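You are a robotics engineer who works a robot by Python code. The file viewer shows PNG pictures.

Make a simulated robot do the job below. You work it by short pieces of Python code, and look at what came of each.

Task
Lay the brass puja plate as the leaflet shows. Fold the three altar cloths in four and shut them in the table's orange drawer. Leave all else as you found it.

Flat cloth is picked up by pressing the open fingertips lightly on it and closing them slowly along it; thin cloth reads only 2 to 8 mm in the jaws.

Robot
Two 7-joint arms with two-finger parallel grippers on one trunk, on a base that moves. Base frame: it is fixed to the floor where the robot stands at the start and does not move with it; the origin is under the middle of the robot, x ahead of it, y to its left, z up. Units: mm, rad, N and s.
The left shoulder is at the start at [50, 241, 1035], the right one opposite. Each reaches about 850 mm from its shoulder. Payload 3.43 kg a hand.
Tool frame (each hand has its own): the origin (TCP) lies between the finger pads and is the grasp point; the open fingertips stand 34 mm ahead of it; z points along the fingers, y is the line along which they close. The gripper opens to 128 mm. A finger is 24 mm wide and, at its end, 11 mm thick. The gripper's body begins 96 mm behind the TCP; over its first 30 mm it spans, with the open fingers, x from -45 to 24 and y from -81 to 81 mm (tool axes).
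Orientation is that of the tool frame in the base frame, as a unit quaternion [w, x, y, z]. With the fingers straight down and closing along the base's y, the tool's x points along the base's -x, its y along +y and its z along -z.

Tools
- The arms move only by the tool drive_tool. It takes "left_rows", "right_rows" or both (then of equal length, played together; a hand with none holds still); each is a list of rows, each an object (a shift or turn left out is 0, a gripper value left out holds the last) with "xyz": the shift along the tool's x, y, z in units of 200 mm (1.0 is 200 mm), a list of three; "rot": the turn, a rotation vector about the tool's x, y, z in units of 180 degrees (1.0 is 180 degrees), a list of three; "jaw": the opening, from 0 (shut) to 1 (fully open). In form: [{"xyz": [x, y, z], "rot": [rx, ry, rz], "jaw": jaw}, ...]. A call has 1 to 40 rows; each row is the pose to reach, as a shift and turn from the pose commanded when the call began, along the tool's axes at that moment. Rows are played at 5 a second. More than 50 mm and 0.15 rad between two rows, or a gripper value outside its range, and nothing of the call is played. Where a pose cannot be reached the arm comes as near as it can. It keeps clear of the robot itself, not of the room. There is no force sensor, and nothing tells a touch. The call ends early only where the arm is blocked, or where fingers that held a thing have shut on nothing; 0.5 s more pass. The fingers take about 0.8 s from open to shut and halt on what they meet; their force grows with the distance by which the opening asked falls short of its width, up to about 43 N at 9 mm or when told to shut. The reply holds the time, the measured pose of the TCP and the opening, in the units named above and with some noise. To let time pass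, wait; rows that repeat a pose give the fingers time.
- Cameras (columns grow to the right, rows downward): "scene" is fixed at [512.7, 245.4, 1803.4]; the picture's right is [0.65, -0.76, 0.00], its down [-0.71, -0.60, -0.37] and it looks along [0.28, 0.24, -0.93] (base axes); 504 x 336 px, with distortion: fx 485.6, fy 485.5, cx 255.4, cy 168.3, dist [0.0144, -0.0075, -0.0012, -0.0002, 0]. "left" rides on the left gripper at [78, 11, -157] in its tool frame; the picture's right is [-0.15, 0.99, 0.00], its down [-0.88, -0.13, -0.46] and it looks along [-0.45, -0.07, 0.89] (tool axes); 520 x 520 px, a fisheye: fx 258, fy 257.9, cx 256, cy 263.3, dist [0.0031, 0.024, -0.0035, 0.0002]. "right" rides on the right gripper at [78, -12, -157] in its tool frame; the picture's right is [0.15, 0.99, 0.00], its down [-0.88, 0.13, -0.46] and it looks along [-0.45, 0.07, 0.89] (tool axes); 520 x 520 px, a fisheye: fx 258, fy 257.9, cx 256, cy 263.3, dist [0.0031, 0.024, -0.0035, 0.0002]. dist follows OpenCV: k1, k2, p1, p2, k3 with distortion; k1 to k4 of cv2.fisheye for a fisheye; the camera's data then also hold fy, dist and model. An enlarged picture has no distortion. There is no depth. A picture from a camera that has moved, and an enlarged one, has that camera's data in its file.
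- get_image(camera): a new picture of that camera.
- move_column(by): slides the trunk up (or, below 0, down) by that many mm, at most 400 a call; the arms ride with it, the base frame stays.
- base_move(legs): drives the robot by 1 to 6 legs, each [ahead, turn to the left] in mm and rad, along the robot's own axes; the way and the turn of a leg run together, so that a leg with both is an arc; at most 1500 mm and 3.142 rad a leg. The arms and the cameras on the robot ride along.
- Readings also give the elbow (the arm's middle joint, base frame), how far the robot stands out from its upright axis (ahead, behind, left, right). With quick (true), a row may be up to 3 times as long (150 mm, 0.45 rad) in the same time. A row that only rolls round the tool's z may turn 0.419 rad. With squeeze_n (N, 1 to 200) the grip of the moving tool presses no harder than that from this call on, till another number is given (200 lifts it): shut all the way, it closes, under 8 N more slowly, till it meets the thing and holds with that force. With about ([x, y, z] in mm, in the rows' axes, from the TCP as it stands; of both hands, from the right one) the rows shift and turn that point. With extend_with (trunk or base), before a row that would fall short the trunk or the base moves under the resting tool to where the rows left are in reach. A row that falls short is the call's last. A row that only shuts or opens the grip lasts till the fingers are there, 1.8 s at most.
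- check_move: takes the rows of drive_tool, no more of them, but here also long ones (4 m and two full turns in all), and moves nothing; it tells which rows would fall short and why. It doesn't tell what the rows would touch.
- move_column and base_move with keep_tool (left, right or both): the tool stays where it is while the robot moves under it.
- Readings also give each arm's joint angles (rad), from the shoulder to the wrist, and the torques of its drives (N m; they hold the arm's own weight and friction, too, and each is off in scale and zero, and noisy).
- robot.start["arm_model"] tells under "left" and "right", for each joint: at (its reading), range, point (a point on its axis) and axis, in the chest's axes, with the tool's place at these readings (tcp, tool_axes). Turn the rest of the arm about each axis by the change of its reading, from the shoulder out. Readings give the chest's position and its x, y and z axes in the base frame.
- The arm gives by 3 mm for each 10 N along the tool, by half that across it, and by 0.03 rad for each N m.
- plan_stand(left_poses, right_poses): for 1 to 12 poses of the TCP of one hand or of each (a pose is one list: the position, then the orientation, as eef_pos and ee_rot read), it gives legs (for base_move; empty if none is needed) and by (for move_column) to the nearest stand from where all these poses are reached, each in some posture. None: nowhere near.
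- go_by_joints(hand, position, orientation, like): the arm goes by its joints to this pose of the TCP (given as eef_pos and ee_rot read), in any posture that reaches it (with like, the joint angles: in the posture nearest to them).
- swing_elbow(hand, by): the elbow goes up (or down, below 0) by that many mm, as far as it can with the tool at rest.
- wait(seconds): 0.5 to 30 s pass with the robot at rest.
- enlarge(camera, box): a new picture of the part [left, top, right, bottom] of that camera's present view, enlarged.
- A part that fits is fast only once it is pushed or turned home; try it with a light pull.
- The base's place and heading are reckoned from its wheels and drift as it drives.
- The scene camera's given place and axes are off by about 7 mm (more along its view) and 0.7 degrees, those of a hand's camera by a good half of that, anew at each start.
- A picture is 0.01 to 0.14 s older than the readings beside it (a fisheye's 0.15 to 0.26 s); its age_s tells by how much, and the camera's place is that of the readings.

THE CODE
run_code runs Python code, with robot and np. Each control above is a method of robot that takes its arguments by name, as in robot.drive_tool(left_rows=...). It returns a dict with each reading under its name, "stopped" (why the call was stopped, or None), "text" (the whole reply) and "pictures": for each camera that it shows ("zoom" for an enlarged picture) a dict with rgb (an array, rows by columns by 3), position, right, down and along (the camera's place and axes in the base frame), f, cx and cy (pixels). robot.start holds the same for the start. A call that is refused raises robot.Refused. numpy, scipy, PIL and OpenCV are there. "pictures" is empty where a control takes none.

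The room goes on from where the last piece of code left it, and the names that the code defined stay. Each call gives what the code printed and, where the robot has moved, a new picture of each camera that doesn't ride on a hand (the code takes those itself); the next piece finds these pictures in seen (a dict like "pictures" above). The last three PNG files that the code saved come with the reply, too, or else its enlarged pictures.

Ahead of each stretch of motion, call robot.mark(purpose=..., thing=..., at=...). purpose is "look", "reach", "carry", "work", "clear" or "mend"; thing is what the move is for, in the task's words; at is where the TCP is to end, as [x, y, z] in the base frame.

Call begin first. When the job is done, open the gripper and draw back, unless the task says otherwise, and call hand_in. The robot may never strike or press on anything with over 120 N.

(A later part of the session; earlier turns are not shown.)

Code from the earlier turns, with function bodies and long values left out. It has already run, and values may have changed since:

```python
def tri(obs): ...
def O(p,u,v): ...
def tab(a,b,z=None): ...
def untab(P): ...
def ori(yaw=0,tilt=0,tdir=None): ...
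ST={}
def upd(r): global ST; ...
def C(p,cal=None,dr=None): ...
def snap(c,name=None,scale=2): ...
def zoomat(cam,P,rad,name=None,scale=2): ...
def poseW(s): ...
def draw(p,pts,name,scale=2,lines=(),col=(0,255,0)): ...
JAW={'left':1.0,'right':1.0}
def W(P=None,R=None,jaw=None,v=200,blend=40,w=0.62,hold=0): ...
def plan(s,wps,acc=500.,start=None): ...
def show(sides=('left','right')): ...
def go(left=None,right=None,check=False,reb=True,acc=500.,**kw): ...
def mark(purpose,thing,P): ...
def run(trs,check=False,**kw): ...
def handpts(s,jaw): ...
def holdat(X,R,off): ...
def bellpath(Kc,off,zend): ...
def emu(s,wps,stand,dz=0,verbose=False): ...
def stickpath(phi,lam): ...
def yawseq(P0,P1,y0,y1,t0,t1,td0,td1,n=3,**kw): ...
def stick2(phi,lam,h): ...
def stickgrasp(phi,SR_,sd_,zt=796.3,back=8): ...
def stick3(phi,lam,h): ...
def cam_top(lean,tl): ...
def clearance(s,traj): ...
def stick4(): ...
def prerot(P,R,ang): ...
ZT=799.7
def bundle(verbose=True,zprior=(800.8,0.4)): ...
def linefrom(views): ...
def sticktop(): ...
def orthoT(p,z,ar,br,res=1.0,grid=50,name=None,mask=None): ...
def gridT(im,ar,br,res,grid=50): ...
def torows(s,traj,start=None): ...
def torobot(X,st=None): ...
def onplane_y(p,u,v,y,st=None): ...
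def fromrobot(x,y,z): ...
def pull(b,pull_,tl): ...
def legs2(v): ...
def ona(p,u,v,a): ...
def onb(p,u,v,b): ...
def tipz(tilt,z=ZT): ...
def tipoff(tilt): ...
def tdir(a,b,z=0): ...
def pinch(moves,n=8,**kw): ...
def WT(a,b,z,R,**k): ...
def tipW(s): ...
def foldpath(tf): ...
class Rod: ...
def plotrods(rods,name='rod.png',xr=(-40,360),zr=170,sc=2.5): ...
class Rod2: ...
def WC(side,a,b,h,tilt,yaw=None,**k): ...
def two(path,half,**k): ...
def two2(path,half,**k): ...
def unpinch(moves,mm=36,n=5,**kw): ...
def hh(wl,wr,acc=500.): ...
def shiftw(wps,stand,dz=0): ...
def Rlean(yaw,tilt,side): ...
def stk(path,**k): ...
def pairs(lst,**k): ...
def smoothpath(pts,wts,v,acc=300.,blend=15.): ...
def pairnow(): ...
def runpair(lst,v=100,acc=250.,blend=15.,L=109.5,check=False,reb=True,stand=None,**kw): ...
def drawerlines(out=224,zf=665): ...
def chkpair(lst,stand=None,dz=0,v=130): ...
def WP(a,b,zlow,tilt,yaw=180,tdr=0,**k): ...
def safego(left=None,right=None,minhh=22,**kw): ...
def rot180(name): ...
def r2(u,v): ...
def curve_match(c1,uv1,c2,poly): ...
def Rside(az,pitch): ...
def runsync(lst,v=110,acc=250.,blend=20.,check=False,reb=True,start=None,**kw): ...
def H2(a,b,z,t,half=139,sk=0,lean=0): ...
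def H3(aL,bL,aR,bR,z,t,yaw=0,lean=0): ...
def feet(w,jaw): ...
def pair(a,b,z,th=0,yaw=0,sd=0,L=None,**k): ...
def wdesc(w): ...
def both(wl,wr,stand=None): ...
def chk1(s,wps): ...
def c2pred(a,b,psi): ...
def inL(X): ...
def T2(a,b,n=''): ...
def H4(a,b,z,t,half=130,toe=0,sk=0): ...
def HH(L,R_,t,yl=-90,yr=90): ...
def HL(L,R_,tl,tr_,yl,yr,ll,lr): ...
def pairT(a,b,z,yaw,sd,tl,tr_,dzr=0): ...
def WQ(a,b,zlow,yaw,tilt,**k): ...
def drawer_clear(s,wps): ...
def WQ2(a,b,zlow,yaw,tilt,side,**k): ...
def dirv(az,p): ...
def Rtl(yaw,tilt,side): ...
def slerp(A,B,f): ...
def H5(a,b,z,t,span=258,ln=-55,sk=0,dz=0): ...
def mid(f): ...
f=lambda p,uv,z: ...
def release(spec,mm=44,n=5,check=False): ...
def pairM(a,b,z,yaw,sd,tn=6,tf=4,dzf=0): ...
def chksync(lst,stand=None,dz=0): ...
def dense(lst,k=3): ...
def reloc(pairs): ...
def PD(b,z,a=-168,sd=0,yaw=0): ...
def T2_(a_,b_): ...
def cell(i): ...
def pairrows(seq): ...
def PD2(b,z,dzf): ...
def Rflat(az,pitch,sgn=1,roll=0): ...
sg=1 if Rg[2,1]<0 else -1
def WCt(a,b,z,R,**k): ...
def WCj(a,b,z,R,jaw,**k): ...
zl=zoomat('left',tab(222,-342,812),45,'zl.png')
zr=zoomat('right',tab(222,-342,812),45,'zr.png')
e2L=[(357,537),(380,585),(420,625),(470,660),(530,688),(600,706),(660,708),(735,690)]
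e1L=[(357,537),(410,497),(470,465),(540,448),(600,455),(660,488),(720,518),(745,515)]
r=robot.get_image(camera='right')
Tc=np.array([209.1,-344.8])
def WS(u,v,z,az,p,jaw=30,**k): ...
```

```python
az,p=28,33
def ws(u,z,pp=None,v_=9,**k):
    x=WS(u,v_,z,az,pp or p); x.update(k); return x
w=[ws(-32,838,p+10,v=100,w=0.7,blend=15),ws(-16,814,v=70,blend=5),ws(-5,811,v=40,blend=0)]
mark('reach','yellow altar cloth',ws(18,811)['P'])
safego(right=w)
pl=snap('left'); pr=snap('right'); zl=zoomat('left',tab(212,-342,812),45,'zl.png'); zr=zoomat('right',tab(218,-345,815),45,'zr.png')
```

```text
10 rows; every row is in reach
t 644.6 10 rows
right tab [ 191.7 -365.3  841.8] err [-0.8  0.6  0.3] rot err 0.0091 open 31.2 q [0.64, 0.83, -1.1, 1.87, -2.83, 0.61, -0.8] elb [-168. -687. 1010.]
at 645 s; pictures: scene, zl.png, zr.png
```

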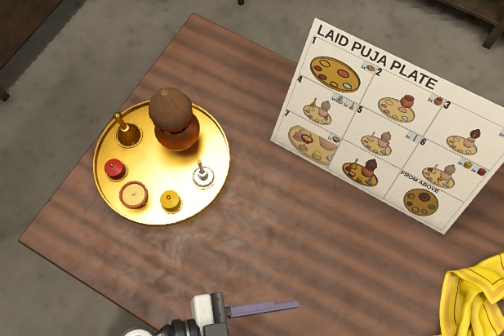

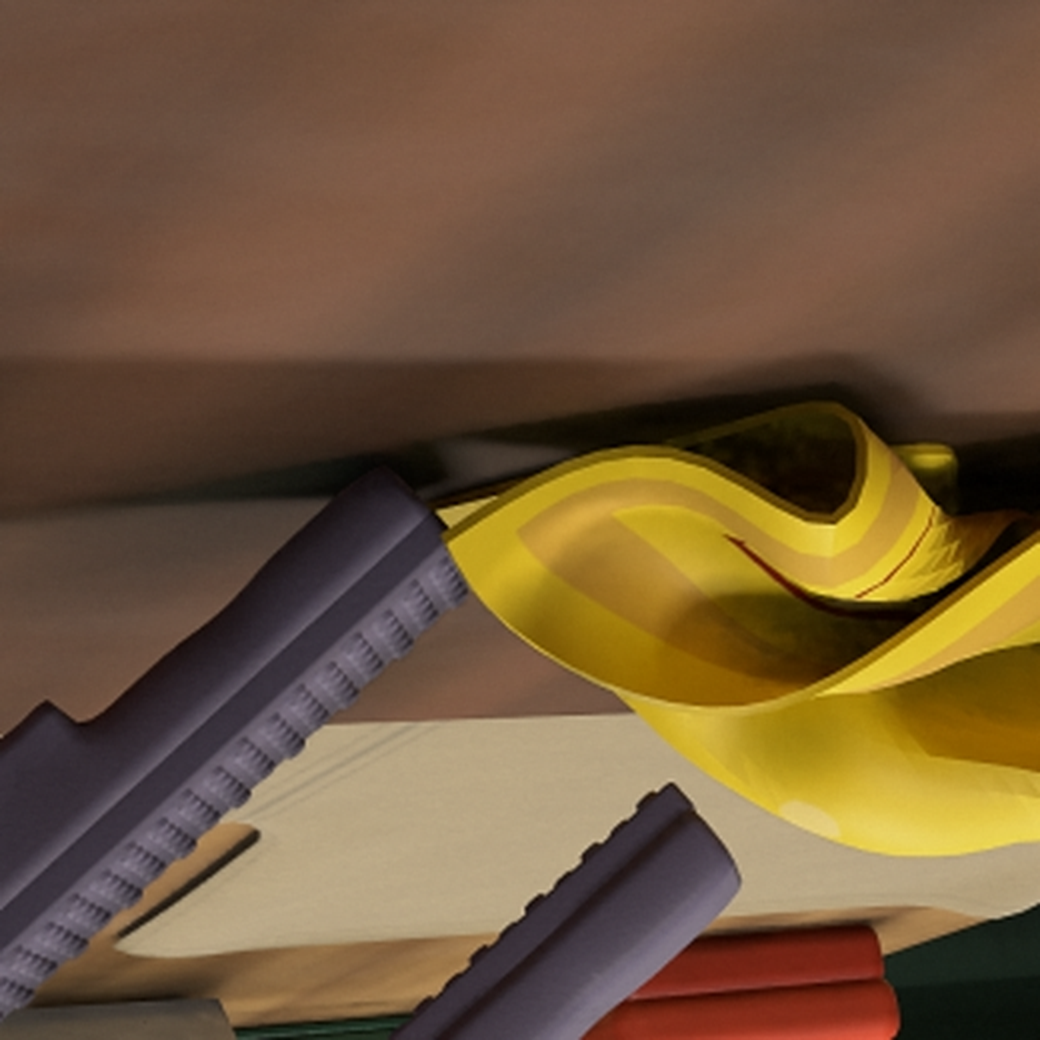

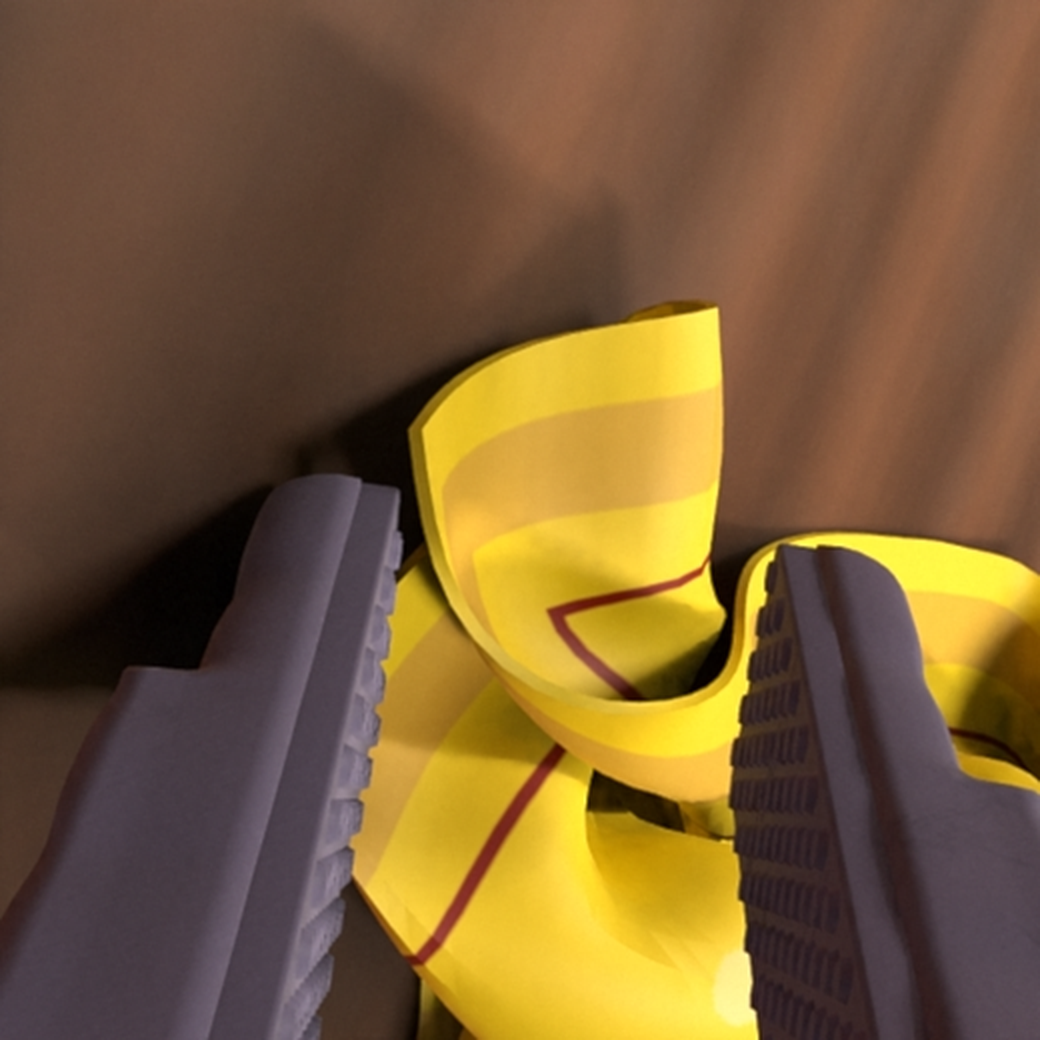

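```python
import inspect
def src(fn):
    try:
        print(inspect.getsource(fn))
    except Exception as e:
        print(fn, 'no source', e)
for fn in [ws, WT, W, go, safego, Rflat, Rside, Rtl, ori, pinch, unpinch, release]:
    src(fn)
```

```text
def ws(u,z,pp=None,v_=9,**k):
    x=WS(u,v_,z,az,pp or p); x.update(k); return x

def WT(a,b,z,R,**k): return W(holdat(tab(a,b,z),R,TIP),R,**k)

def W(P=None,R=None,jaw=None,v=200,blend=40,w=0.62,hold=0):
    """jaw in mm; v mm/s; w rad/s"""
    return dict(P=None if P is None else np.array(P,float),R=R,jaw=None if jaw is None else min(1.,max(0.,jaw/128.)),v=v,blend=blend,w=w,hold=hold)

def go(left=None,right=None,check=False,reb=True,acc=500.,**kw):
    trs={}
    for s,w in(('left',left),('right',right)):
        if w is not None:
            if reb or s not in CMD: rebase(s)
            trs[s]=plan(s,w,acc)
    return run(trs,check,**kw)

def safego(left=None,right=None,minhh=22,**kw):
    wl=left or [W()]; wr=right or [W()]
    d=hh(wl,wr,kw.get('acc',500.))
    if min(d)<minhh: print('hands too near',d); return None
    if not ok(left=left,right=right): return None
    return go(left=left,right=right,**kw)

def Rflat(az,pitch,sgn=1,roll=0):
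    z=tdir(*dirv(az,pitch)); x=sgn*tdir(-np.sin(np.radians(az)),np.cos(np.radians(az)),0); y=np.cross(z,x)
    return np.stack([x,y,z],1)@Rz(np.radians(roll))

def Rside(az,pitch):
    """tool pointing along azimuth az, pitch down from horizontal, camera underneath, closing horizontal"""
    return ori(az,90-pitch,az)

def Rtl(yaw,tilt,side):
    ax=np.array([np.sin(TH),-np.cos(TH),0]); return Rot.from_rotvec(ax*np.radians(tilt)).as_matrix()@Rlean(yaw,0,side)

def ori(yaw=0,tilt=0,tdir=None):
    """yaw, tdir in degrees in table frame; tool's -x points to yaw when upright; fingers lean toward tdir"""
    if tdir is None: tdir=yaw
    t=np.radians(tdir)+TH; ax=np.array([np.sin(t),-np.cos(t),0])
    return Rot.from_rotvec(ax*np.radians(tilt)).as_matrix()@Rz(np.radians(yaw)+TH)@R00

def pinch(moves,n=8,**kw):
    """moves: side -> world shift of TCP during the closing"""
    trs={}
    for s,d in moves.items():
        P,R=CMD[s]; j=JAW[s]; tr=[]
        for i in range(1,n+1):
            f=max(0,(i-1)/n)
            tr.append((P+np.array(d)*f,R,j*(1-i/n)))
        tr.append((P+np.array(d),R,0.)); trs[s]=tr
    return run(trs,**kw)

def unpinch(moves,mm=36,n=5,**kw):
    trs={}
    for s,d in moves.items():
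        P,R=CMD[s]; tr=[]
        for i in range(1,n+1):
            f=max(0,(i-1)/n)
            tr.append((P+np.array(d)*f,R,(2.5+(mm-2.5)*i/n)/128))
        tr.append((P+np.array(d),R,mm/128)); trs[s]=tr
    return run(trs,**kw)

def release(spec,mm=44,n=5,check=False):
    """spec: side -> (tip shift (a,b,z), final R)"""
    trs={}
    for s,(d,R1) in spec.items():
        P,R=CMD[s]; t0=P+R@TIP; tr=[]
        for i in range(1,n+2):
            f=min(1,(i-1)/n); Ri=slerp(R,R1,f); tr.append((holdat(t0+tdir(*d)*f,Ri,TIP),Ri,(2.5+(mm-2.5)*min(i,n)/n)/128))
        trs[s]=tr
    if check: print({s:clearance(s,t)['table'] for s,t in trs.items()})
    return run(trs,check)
at 645 s; pictures: none, as the robot has not moved
```

```python
show()
pl=snap('left'); pr=snap('right'); ps=snap('scene','s.png')
zl=zoomat('left',tab(Tc[0]+10,Tc[1],812),60,'zl.png')
zr=zoomat('right',tab(Tc[0]+10,Tc[1],812),60,'zr.png')
```

```text
left tab [113.7 -64.9 948.9] err [-0.   0.2  0. ] rot err 0.0 open 45.6 q [0.48, 1.25, -0.97, 2.07, -0.52, 0.08, 1.59] elb [-234.  302. 1086.]
right tab [ 191.7 -365.3  841.8] err [-0.8  0.6  0.3] rot err 0.0091 open 31.2 q [0.64, 0.83, -1.1, 1.87, -2.83, 0.61, -0.8] elb [-168. -687. 1010.]
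at 645 s; pictures: s.png, zl.png, zr.png
```

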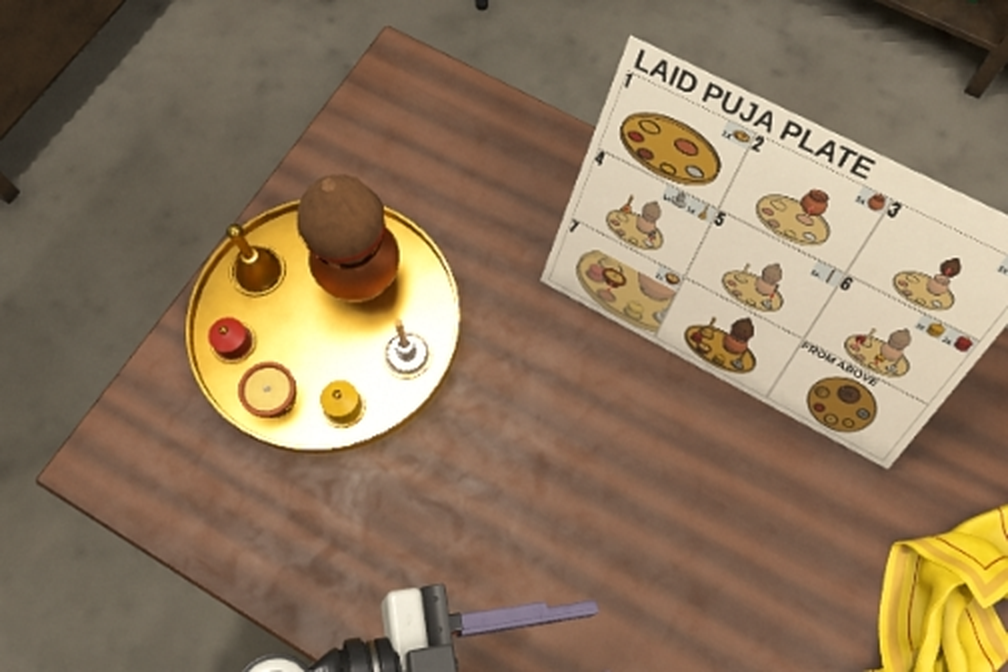

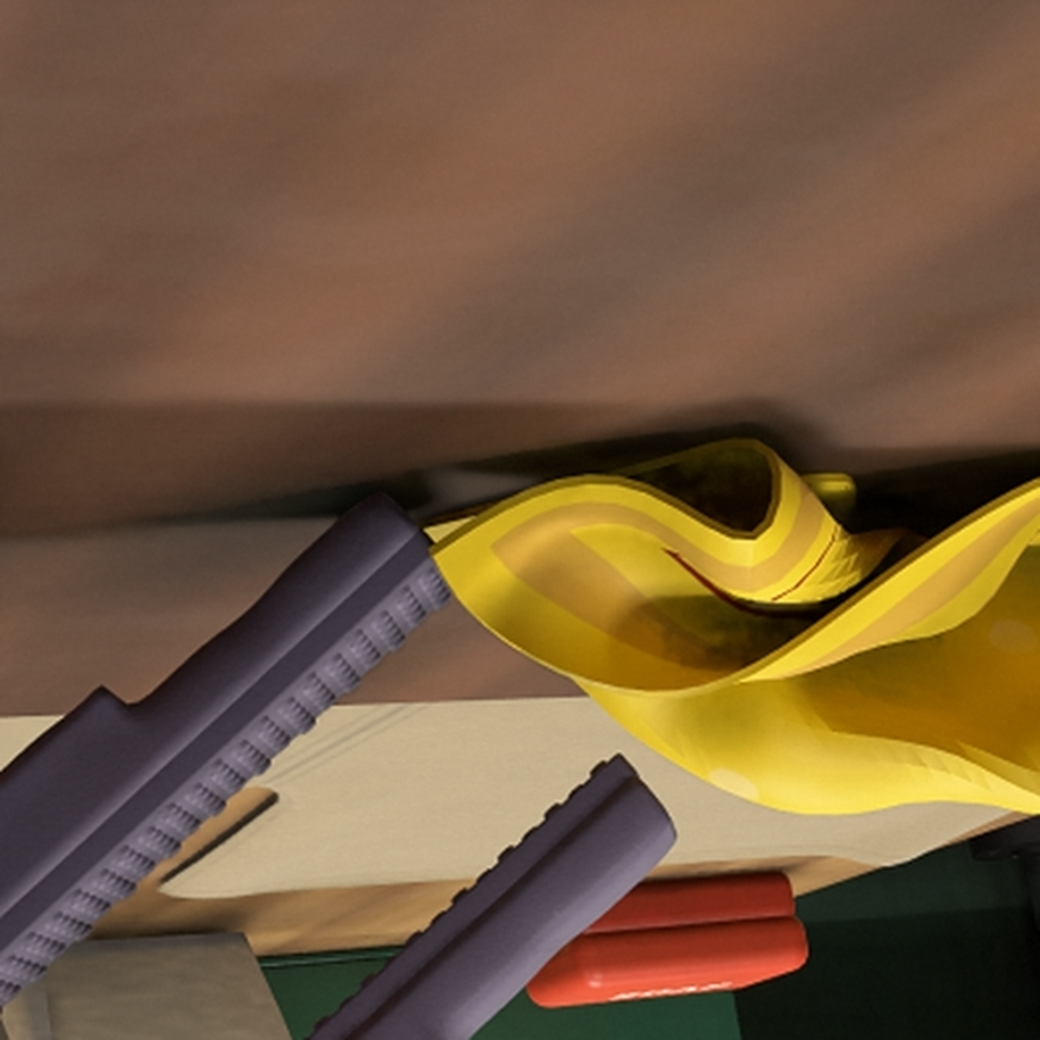

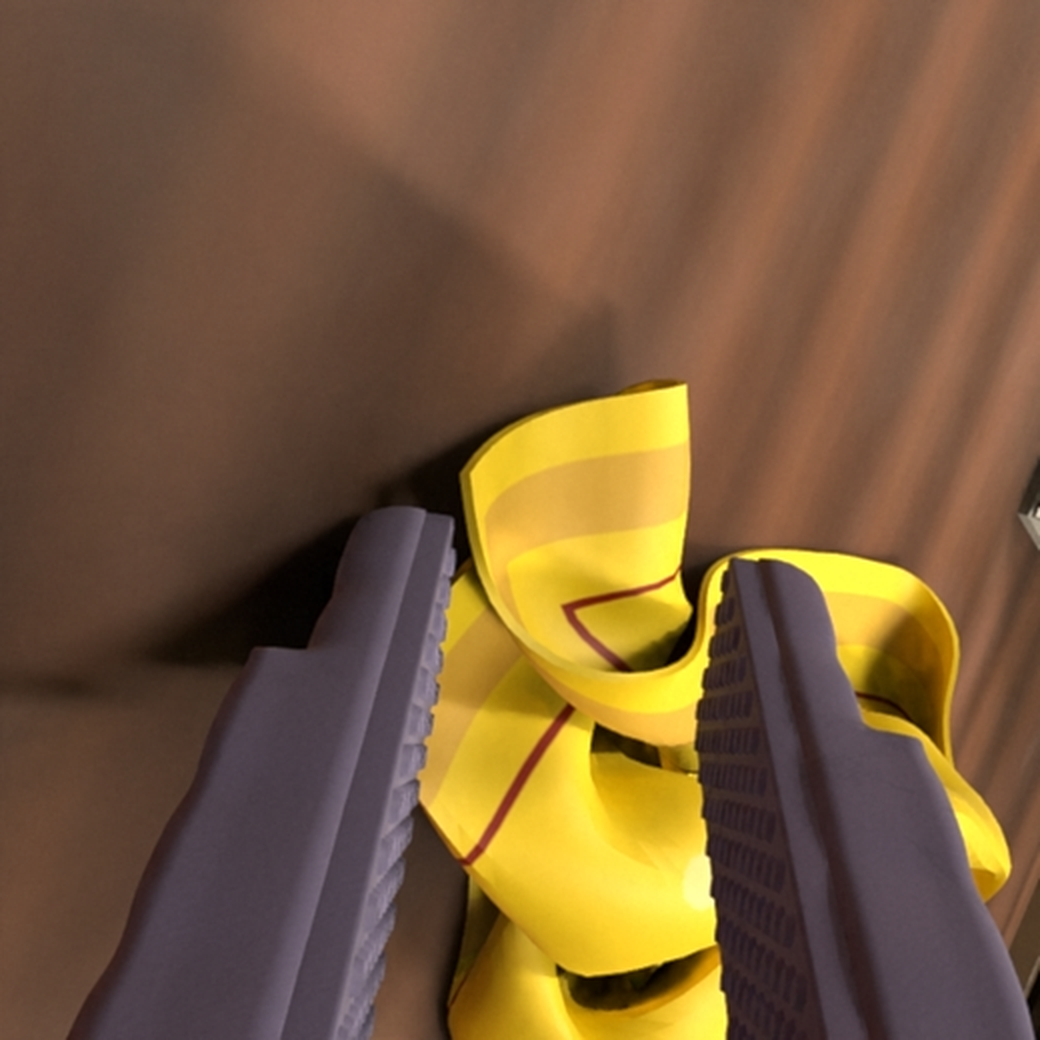

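```python
wps=[ws(6,810.3,v_=7,v=25,blend=2),ws(11,815.5,v_=7,v=25,blend=0)]
print(chk1('right',wps))
mark('reach','yellow altar cloth',wps[-1]['P'])
go(right=wps)
zl=zoomat('left',tab(Tc[0]+10,Tc[1],812),60,'zl.png')
zr=zoomat('right',tab(Tc[0]+10,Tc[1],812),60,'zr.png')
```

```text
ok
t 645.7 4 rows
right tab [ 204.3 -355.3  847. ] err [-0.1 -0.1 -0.4] rot err 0.0071 open 31.2 q [0.67, 0.79, -1.1, 1.83, -2.83, 0.65, -0.82] elb [-156. -677. 1007.]
at 646 s; pictures: scene, zl.png, zr.png
```

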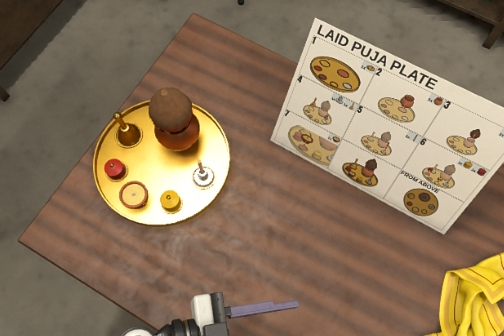

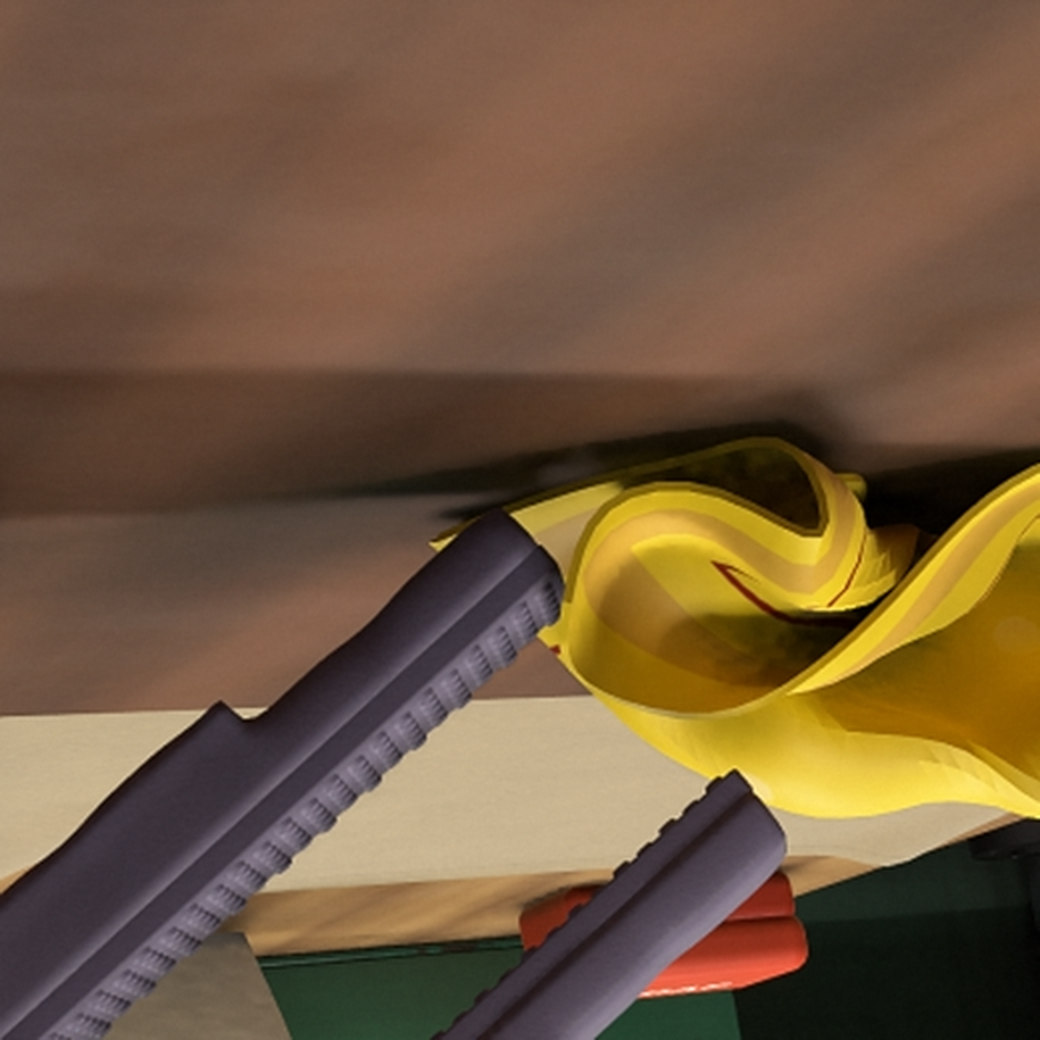

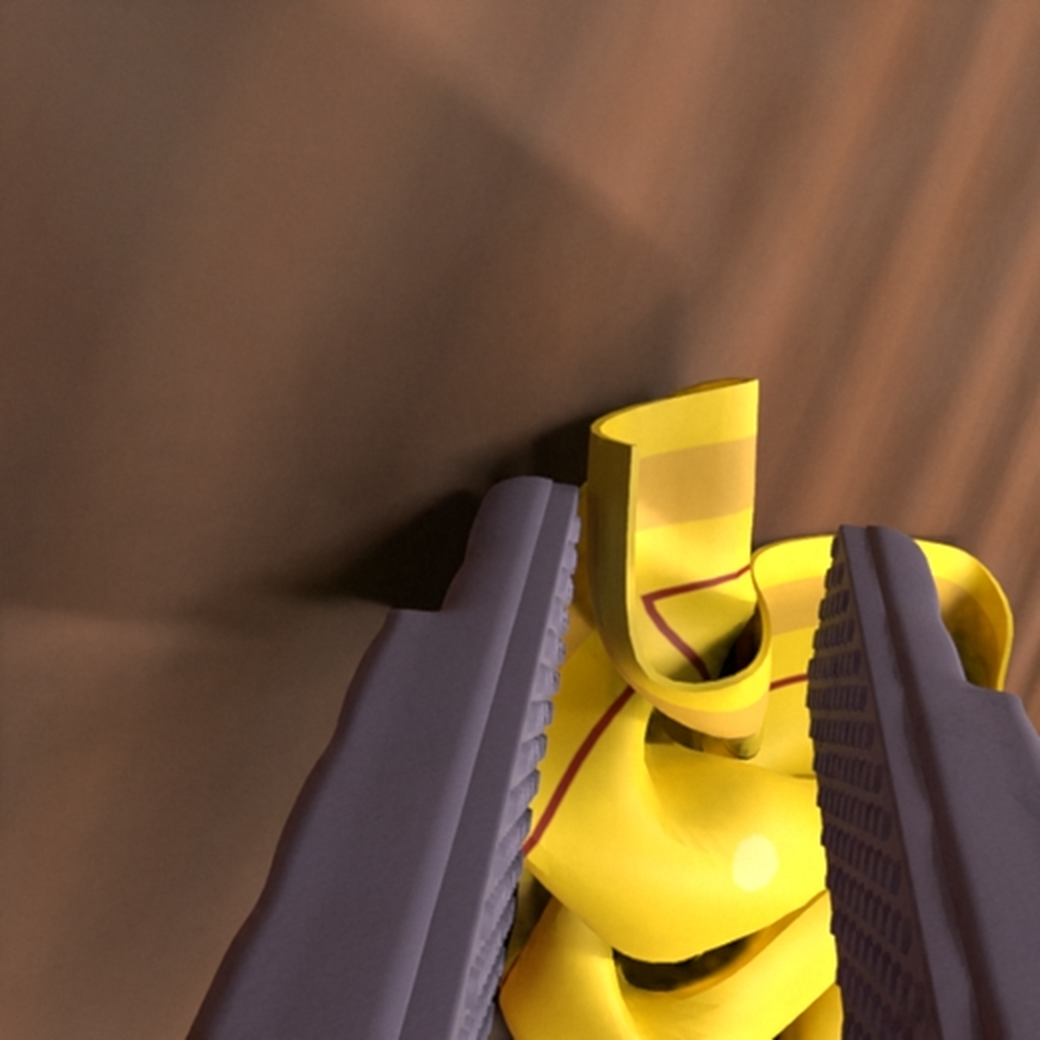

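```python
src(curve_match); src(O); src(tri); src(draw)
zl=zoomat('left',tab(Tc[0]+20,Tc[1]+5,820),35,'zl.png')
zr=zoomat('right',tab(Tc[0]+20,Tc[1]+5,820),40,'zr.png')
print(untab(C(zl)['position']),untab(C(zr)['position']))
```

```text
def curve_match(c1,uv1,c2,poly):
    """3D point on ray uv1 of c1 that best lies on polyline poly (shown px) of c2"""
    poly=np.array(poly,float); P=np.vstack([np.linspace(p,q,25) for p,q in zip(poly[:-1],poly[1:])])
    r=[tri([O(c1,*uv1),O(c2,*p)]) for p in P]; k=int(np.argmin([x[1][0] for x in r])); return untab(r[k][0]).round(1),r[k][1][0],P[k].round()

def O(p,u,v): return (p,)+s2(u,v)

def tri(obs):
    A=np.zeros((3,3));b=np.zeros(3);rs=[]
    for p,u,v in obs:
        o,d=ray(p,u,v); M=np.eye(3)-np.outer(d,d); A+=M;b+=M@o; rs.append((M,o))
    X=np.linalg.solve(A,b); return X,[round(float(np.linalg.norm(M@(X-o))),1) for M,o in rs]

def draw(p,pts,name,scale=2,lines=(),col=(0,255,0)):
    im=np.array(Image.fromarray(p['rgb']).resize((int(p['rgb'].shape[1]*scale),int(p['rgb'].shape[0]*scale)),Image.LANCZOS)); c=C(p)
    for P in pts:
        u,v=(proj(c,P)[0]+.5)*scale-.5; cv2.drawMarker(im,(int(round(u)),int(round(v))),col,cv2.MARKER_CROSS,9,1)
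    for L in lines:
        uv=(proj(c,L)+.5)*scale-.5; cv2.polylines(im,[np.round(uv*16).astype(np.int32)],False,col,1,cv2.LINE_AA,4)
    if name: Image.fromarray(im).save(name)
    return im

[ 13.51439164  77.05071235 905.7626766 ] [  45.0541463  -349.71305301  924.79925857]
at 646 s; pictures: zl.png, zr.png
```

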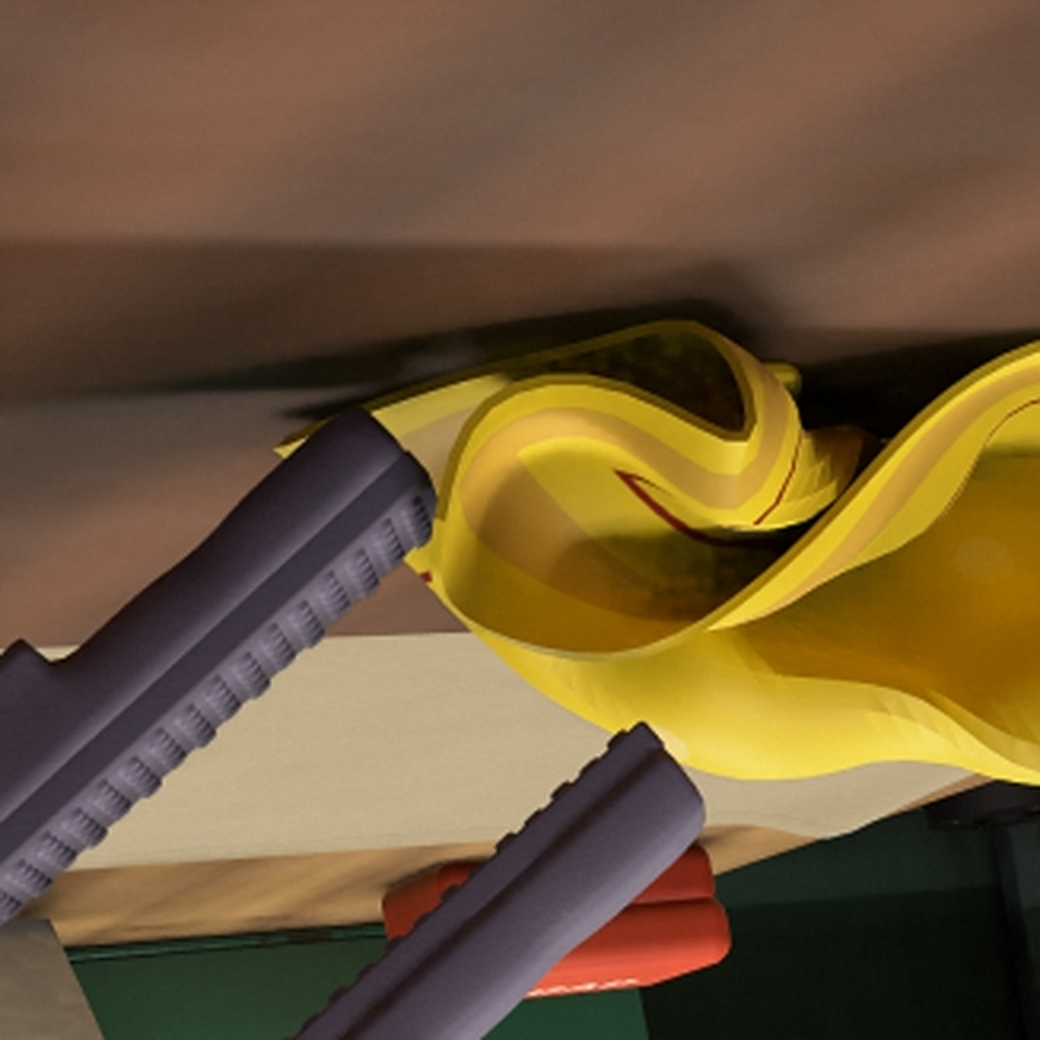

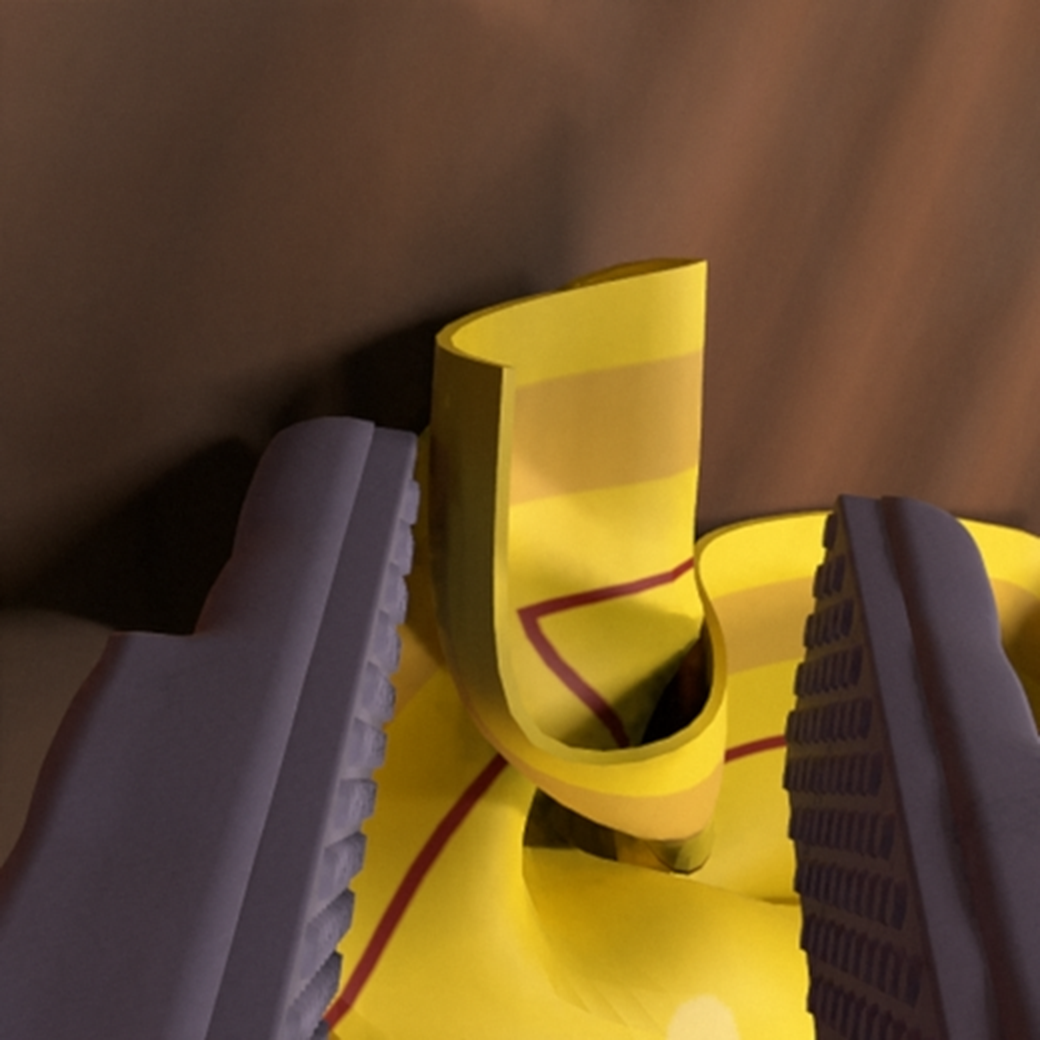

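```python
e1l=[(440,540),(442,500),(450,460),(490,400),(560,378),(630,385),(700,420),(745,440)]
e2l=[(442,500),(437,570),(460,620),(520,650),(600,658),(700,630),(780,570),(870,470),(960,385),(1040,345)]
U_=np.array([np.cos(np.radians(28)),np.sin(np.radians(28))]); V_=np.array([U_[1],-U_[0]])
def uvz(P): return np.round([(P[:2]-Tc)@U_,(P[:2]-Tc)@V_,P[2]],1)
for uv in [(508,368),(470,358),(443,340),(470,318),(570,288),(705,262)]:
    r=curve_match(zr,uv,zl,e1l); print('e1',uv,r,uvz(r[0]))
for uv in [(508,368),(503,500),(500,650),(515,720),(570,758),(640,757),(700,720),(720,660),(700,580),(720,535),(840,512)]:
    r=curve_match(zr,uv,zl,e2l); print('e2',uv,r,uvz(r[0]))
print('redcorner',T2_((620,473),(523,612)))
P,R=poseW('right')
for sy in(-1,1):
  for sx in(-12,12): print(sy,sx,uvz(untab(P+R@np.array([sx,sy*15.6,34.]))))
print(sg)
```

```text
e1 (508, 368) (array([ 223.4, -335.4,  821. ]), 0.0, array([443., 493.])) [ 17.   -1.6 821. ]
e1 (470, 358) (array([ 227. , -335.2,  815.4]), 0.0, array([465., 438.])) [ 2.030e+01 -1.000e-01  8.154e+02]
e1 (443, 340) (array([ 229.6, -334.3,  811.6]), 0.6, array([488., 402.])) [2.300e+01 4.000e-01 8.116e+02]
e1 (470, 318) (array([ 228.4, -332.2,  813.1]), 0.0, array([485., 408.])) [ 23.   -2.1 813.1]
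e1 (570, 288) (array([ 219.3, -329.1,  825.7]), 0.0, array([441., 527.])) [ 16.4  -9.1 825.7]
e1 (705, 262) (array([ 249.4, -318.7,  818.9]), 0.0, array([728., 432.])) [ 47.8  -4.1 818.9]
e2 (508, 368) (array([ 223. , -335.4,  821.5]), 0.2, array([442., 500.])) [ 16.7  -1.8 821.5]
e2 (503, 500) (array([ 226.4, -344.4,  823. ]), 0.0, array([440., 532.])) [ 15.5   7.8 823. ]
e2 (500, 650) (array([ 230.4, -354.7,  825.5]), 0.0, array([440., 576.])) [ 14.2  18.7 825.5]
e2 (515, 720) (array([ 233.4, -359.2,  827.3]), 0.0, array([451., 601.])) [ 14.7  24.1 827.3]
e2 (570, 758) (array([ 237.7, -360.4,  830.7]), 0.0, array([488., 634.])) [ 17.9  27.2 830.7]
e2 (640, 757) (array([ 243.6, -358.3,  833.4]), 0.0, array([547., 653.])) [ 24.1  28.1 833.4]
e2 (700, 720) (array([ 247.9, -353.8,  835. ]), 0.0, array([600., 658.])) [ 30.   26.2 835. ]
e2 (720, 660) (array([ 245.3, -348.8,  835.8]), 0.0, array([600., 658.])) [ 30.1  20.5 835.8]
e2 (700, 580) (array([ 236. , -344.1,  835.9]), 0.0, array([543., 652.])) [ 24.1  12.  835.9]
e2 (720, 535) (array([ 234.9, -340.5,  836.6]), 0.0, array([550., 653.])) [ 24.8   8.3 836.6]
e2 (840, 512) (array([ 250.4, -334.1,  837. ]), 1.1, array([696., 631.])) [ 41.5   9.9 837. ]
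redcorner ([252.6, -350.9, 814.8], 0.9)
-1 -12 [ 10.9  19.2 815.5]
-1 12 [ 11.   -4.8 815.4]
1 -12 [ 27.8  19.1 841.8]
1 12 [ 27.9  -4.9 841.6]
-1
at 646 s; pictures: none, as the robot has not moved
```

```python
for uv in [(670,325),(560,350),(480,374),(400,400),(280,447)]:
    P=f(zl,uv,801.5); print(uv,P,uvz(P))
wps=[ws(12.5,812,pp=44,v_=5,jaw=25,v=25,blend=3),ws(19,807.8,pp=52,v_=4.5,jaw=15,v=25,blend=0)]
print([ (np.round(untab(w['P']),1),w['jaw']) for w in wps])
print(chk1('right',wps))
```

```text
(670, 325) [ 241.1 -324.8  801.5] [ 37.6  -2.6 801.5]
(560, 350) [ 232.9 -335.3  801.5] [ 25.5   2.8 801.5]
(480, 374) [ 227.9 -345.6  801.5] [ 16.2   9.5 801.5]
(400, 400) [ 223.2 -356.9  801.5] [  6.8  17.3 801.5]
(280, 447) [ 217.5 -378.4  801.5] [ -8.4  33.6 801.5]
[(array([ 210.1, -349.9,  846.4]), 25), (array([ 219.9, -344.1,  843.8]), 15)]
ok
at 646 s; pictures: scene
```

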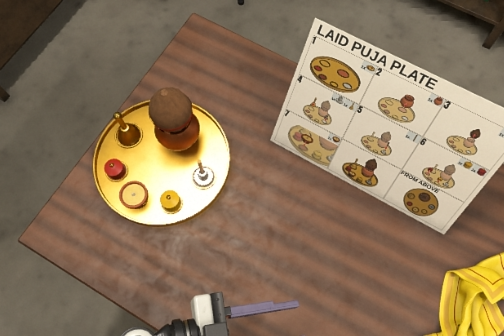

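```python
wps=[ws(12.5,812,pp=44,v_=5,jaw=25,v=25,blend=3),ws(19,808.3,pp=52,v_=4.5,jaw=16,v=20,blend=0)]
mark('reach','yellow altar cloth',wps[-1]['P'])
go(right=wps)
zl=zoomat('left',tab(Tc[0]+20,Tc[1]+5,820),35,'zl.png')
zr=zoomat('right',tab(Tc[0]+20,Tc[1]+5,820),40,'zr.png')
```

```text
t 647.2 5 rows
right tab [ 231.2 -337.1  873.5] err [-10.   -8.8 -29.2] rot err 0.0534 open 123.4 q [0.98, 0.65, -1.19, 1.68, -2.37, 0.98, -1.03] elb [ -88. -644. 1046.]
at 647 s; pictures: scene, zl.png, zr.png
```

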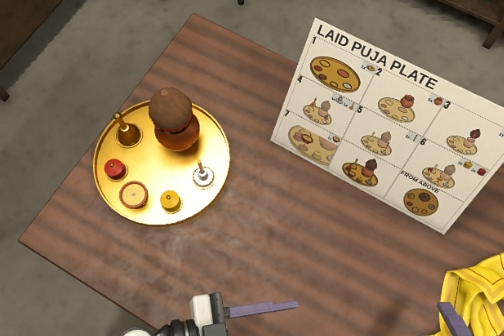

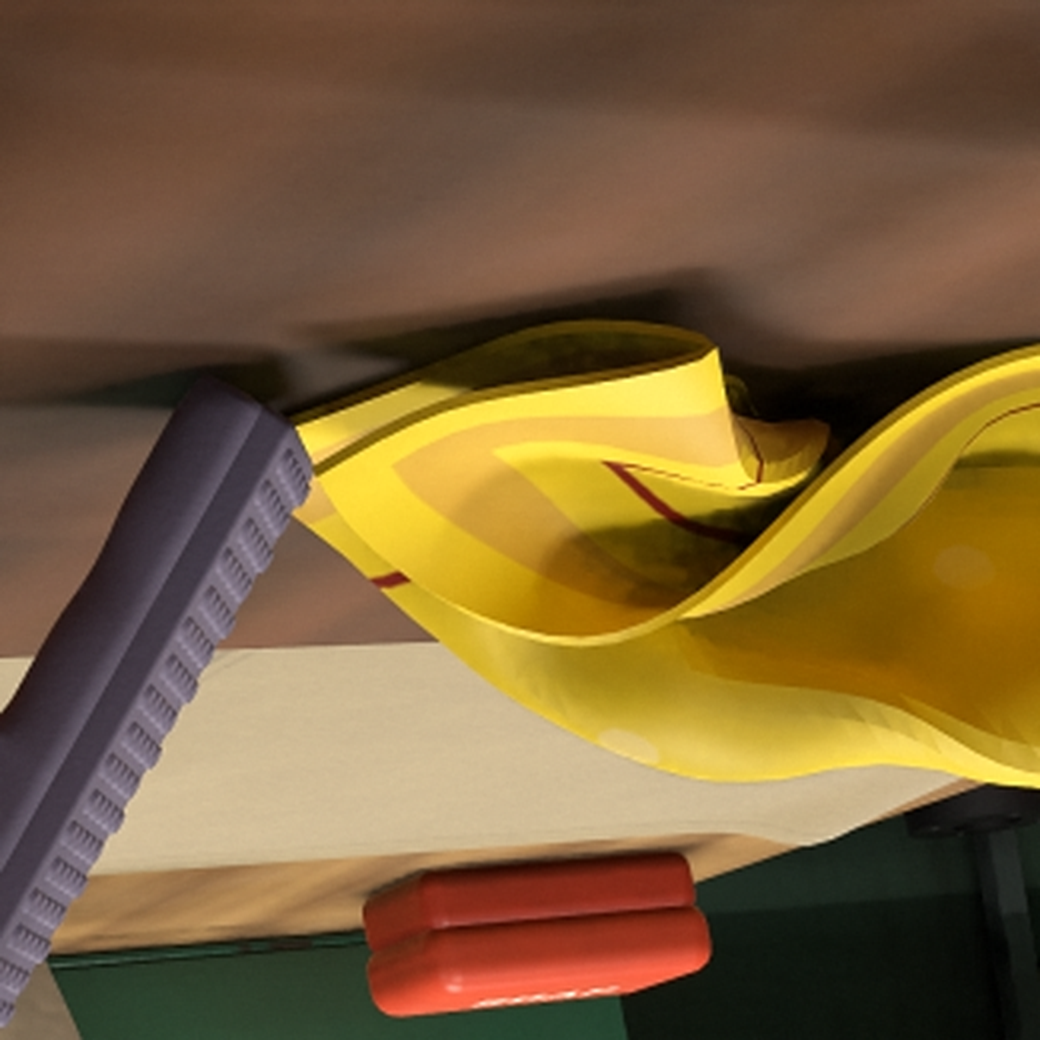

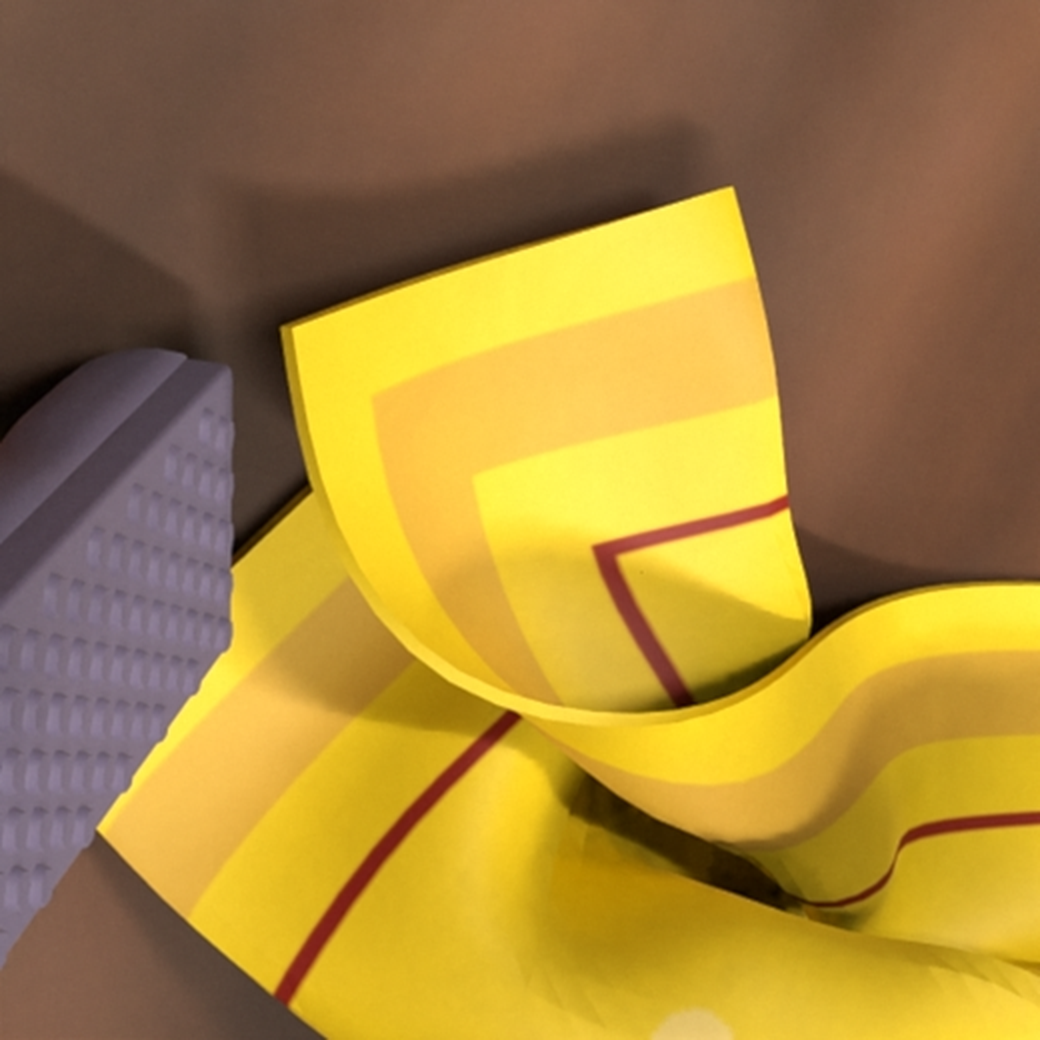

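```python
ST_press=dict(ST)
def ws(u,z,pp=None,v_=9,jaw=30,**k): return WS(u,v_,z,az,pp or p,jaw=jaw,**k)
print('corner',T2_((315,470),(285,328)), 'red',T2_((610,464),(597,549)),'e1 end',T2_((716,350),(733,188)))
P,R=poseW('right'); print([uvz(untab(P+R@np.array([sx,-61.7,34.]))) for sx in(-12,12)])
JAW['right']=1.0
Pm,Rm=poseW('right')
w1=W(Pm+np.array([0,0,2.5]),Rm,v=150,blend=0)
tr=plan('right',[w1]); print(len(tr))
mark('mend','yellow altar cloth',w1['P'])
run({'right':tr})
print(ST['right_joint torques'])
P,R=poseW('right'); print([uvz(untab(P+R@np.array([sx,-ST['right_opening']/2,34.]))) for sx in(-12,12)])
zl=zoomat('left',tab(Tc[0]+20,Tc[1]+5,820),35,'zl.png')
zr=zoomat('right',tab(Tc[0]+20,Tc[1]+5,820),40,'zr.png')
```

```text
corner ([211.7, -339.1, 816.4], 0.7) red ([249.3, -344.9, 814.3], 1.2) e1 end ([247.0, -312.8, 810.6], 0.9)
[array([ -1.1,  16.1, 807.4]), array([ -1.1,  -7.9, 807.3])]
3
t 648.1 3 rows
right tab [ 230.1 -337.8  875.1] err [1.  0.8 0.9] rot err 0.0095 open 127.7 q [0.99, 0.65, -1.19, 1.7, -2.36, 0.99, -1.03] elb [ -88. -644. 1047.]
[13.86, 1.13, 6.41, 2.79, -0.17, -0.57, 0.02]
[array([ -4.4,  15.6, 807.7]), array([ -4.4,  -8.4, 807.7])]
at 648 s; pictures: scene, zl.png, zr.png
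```

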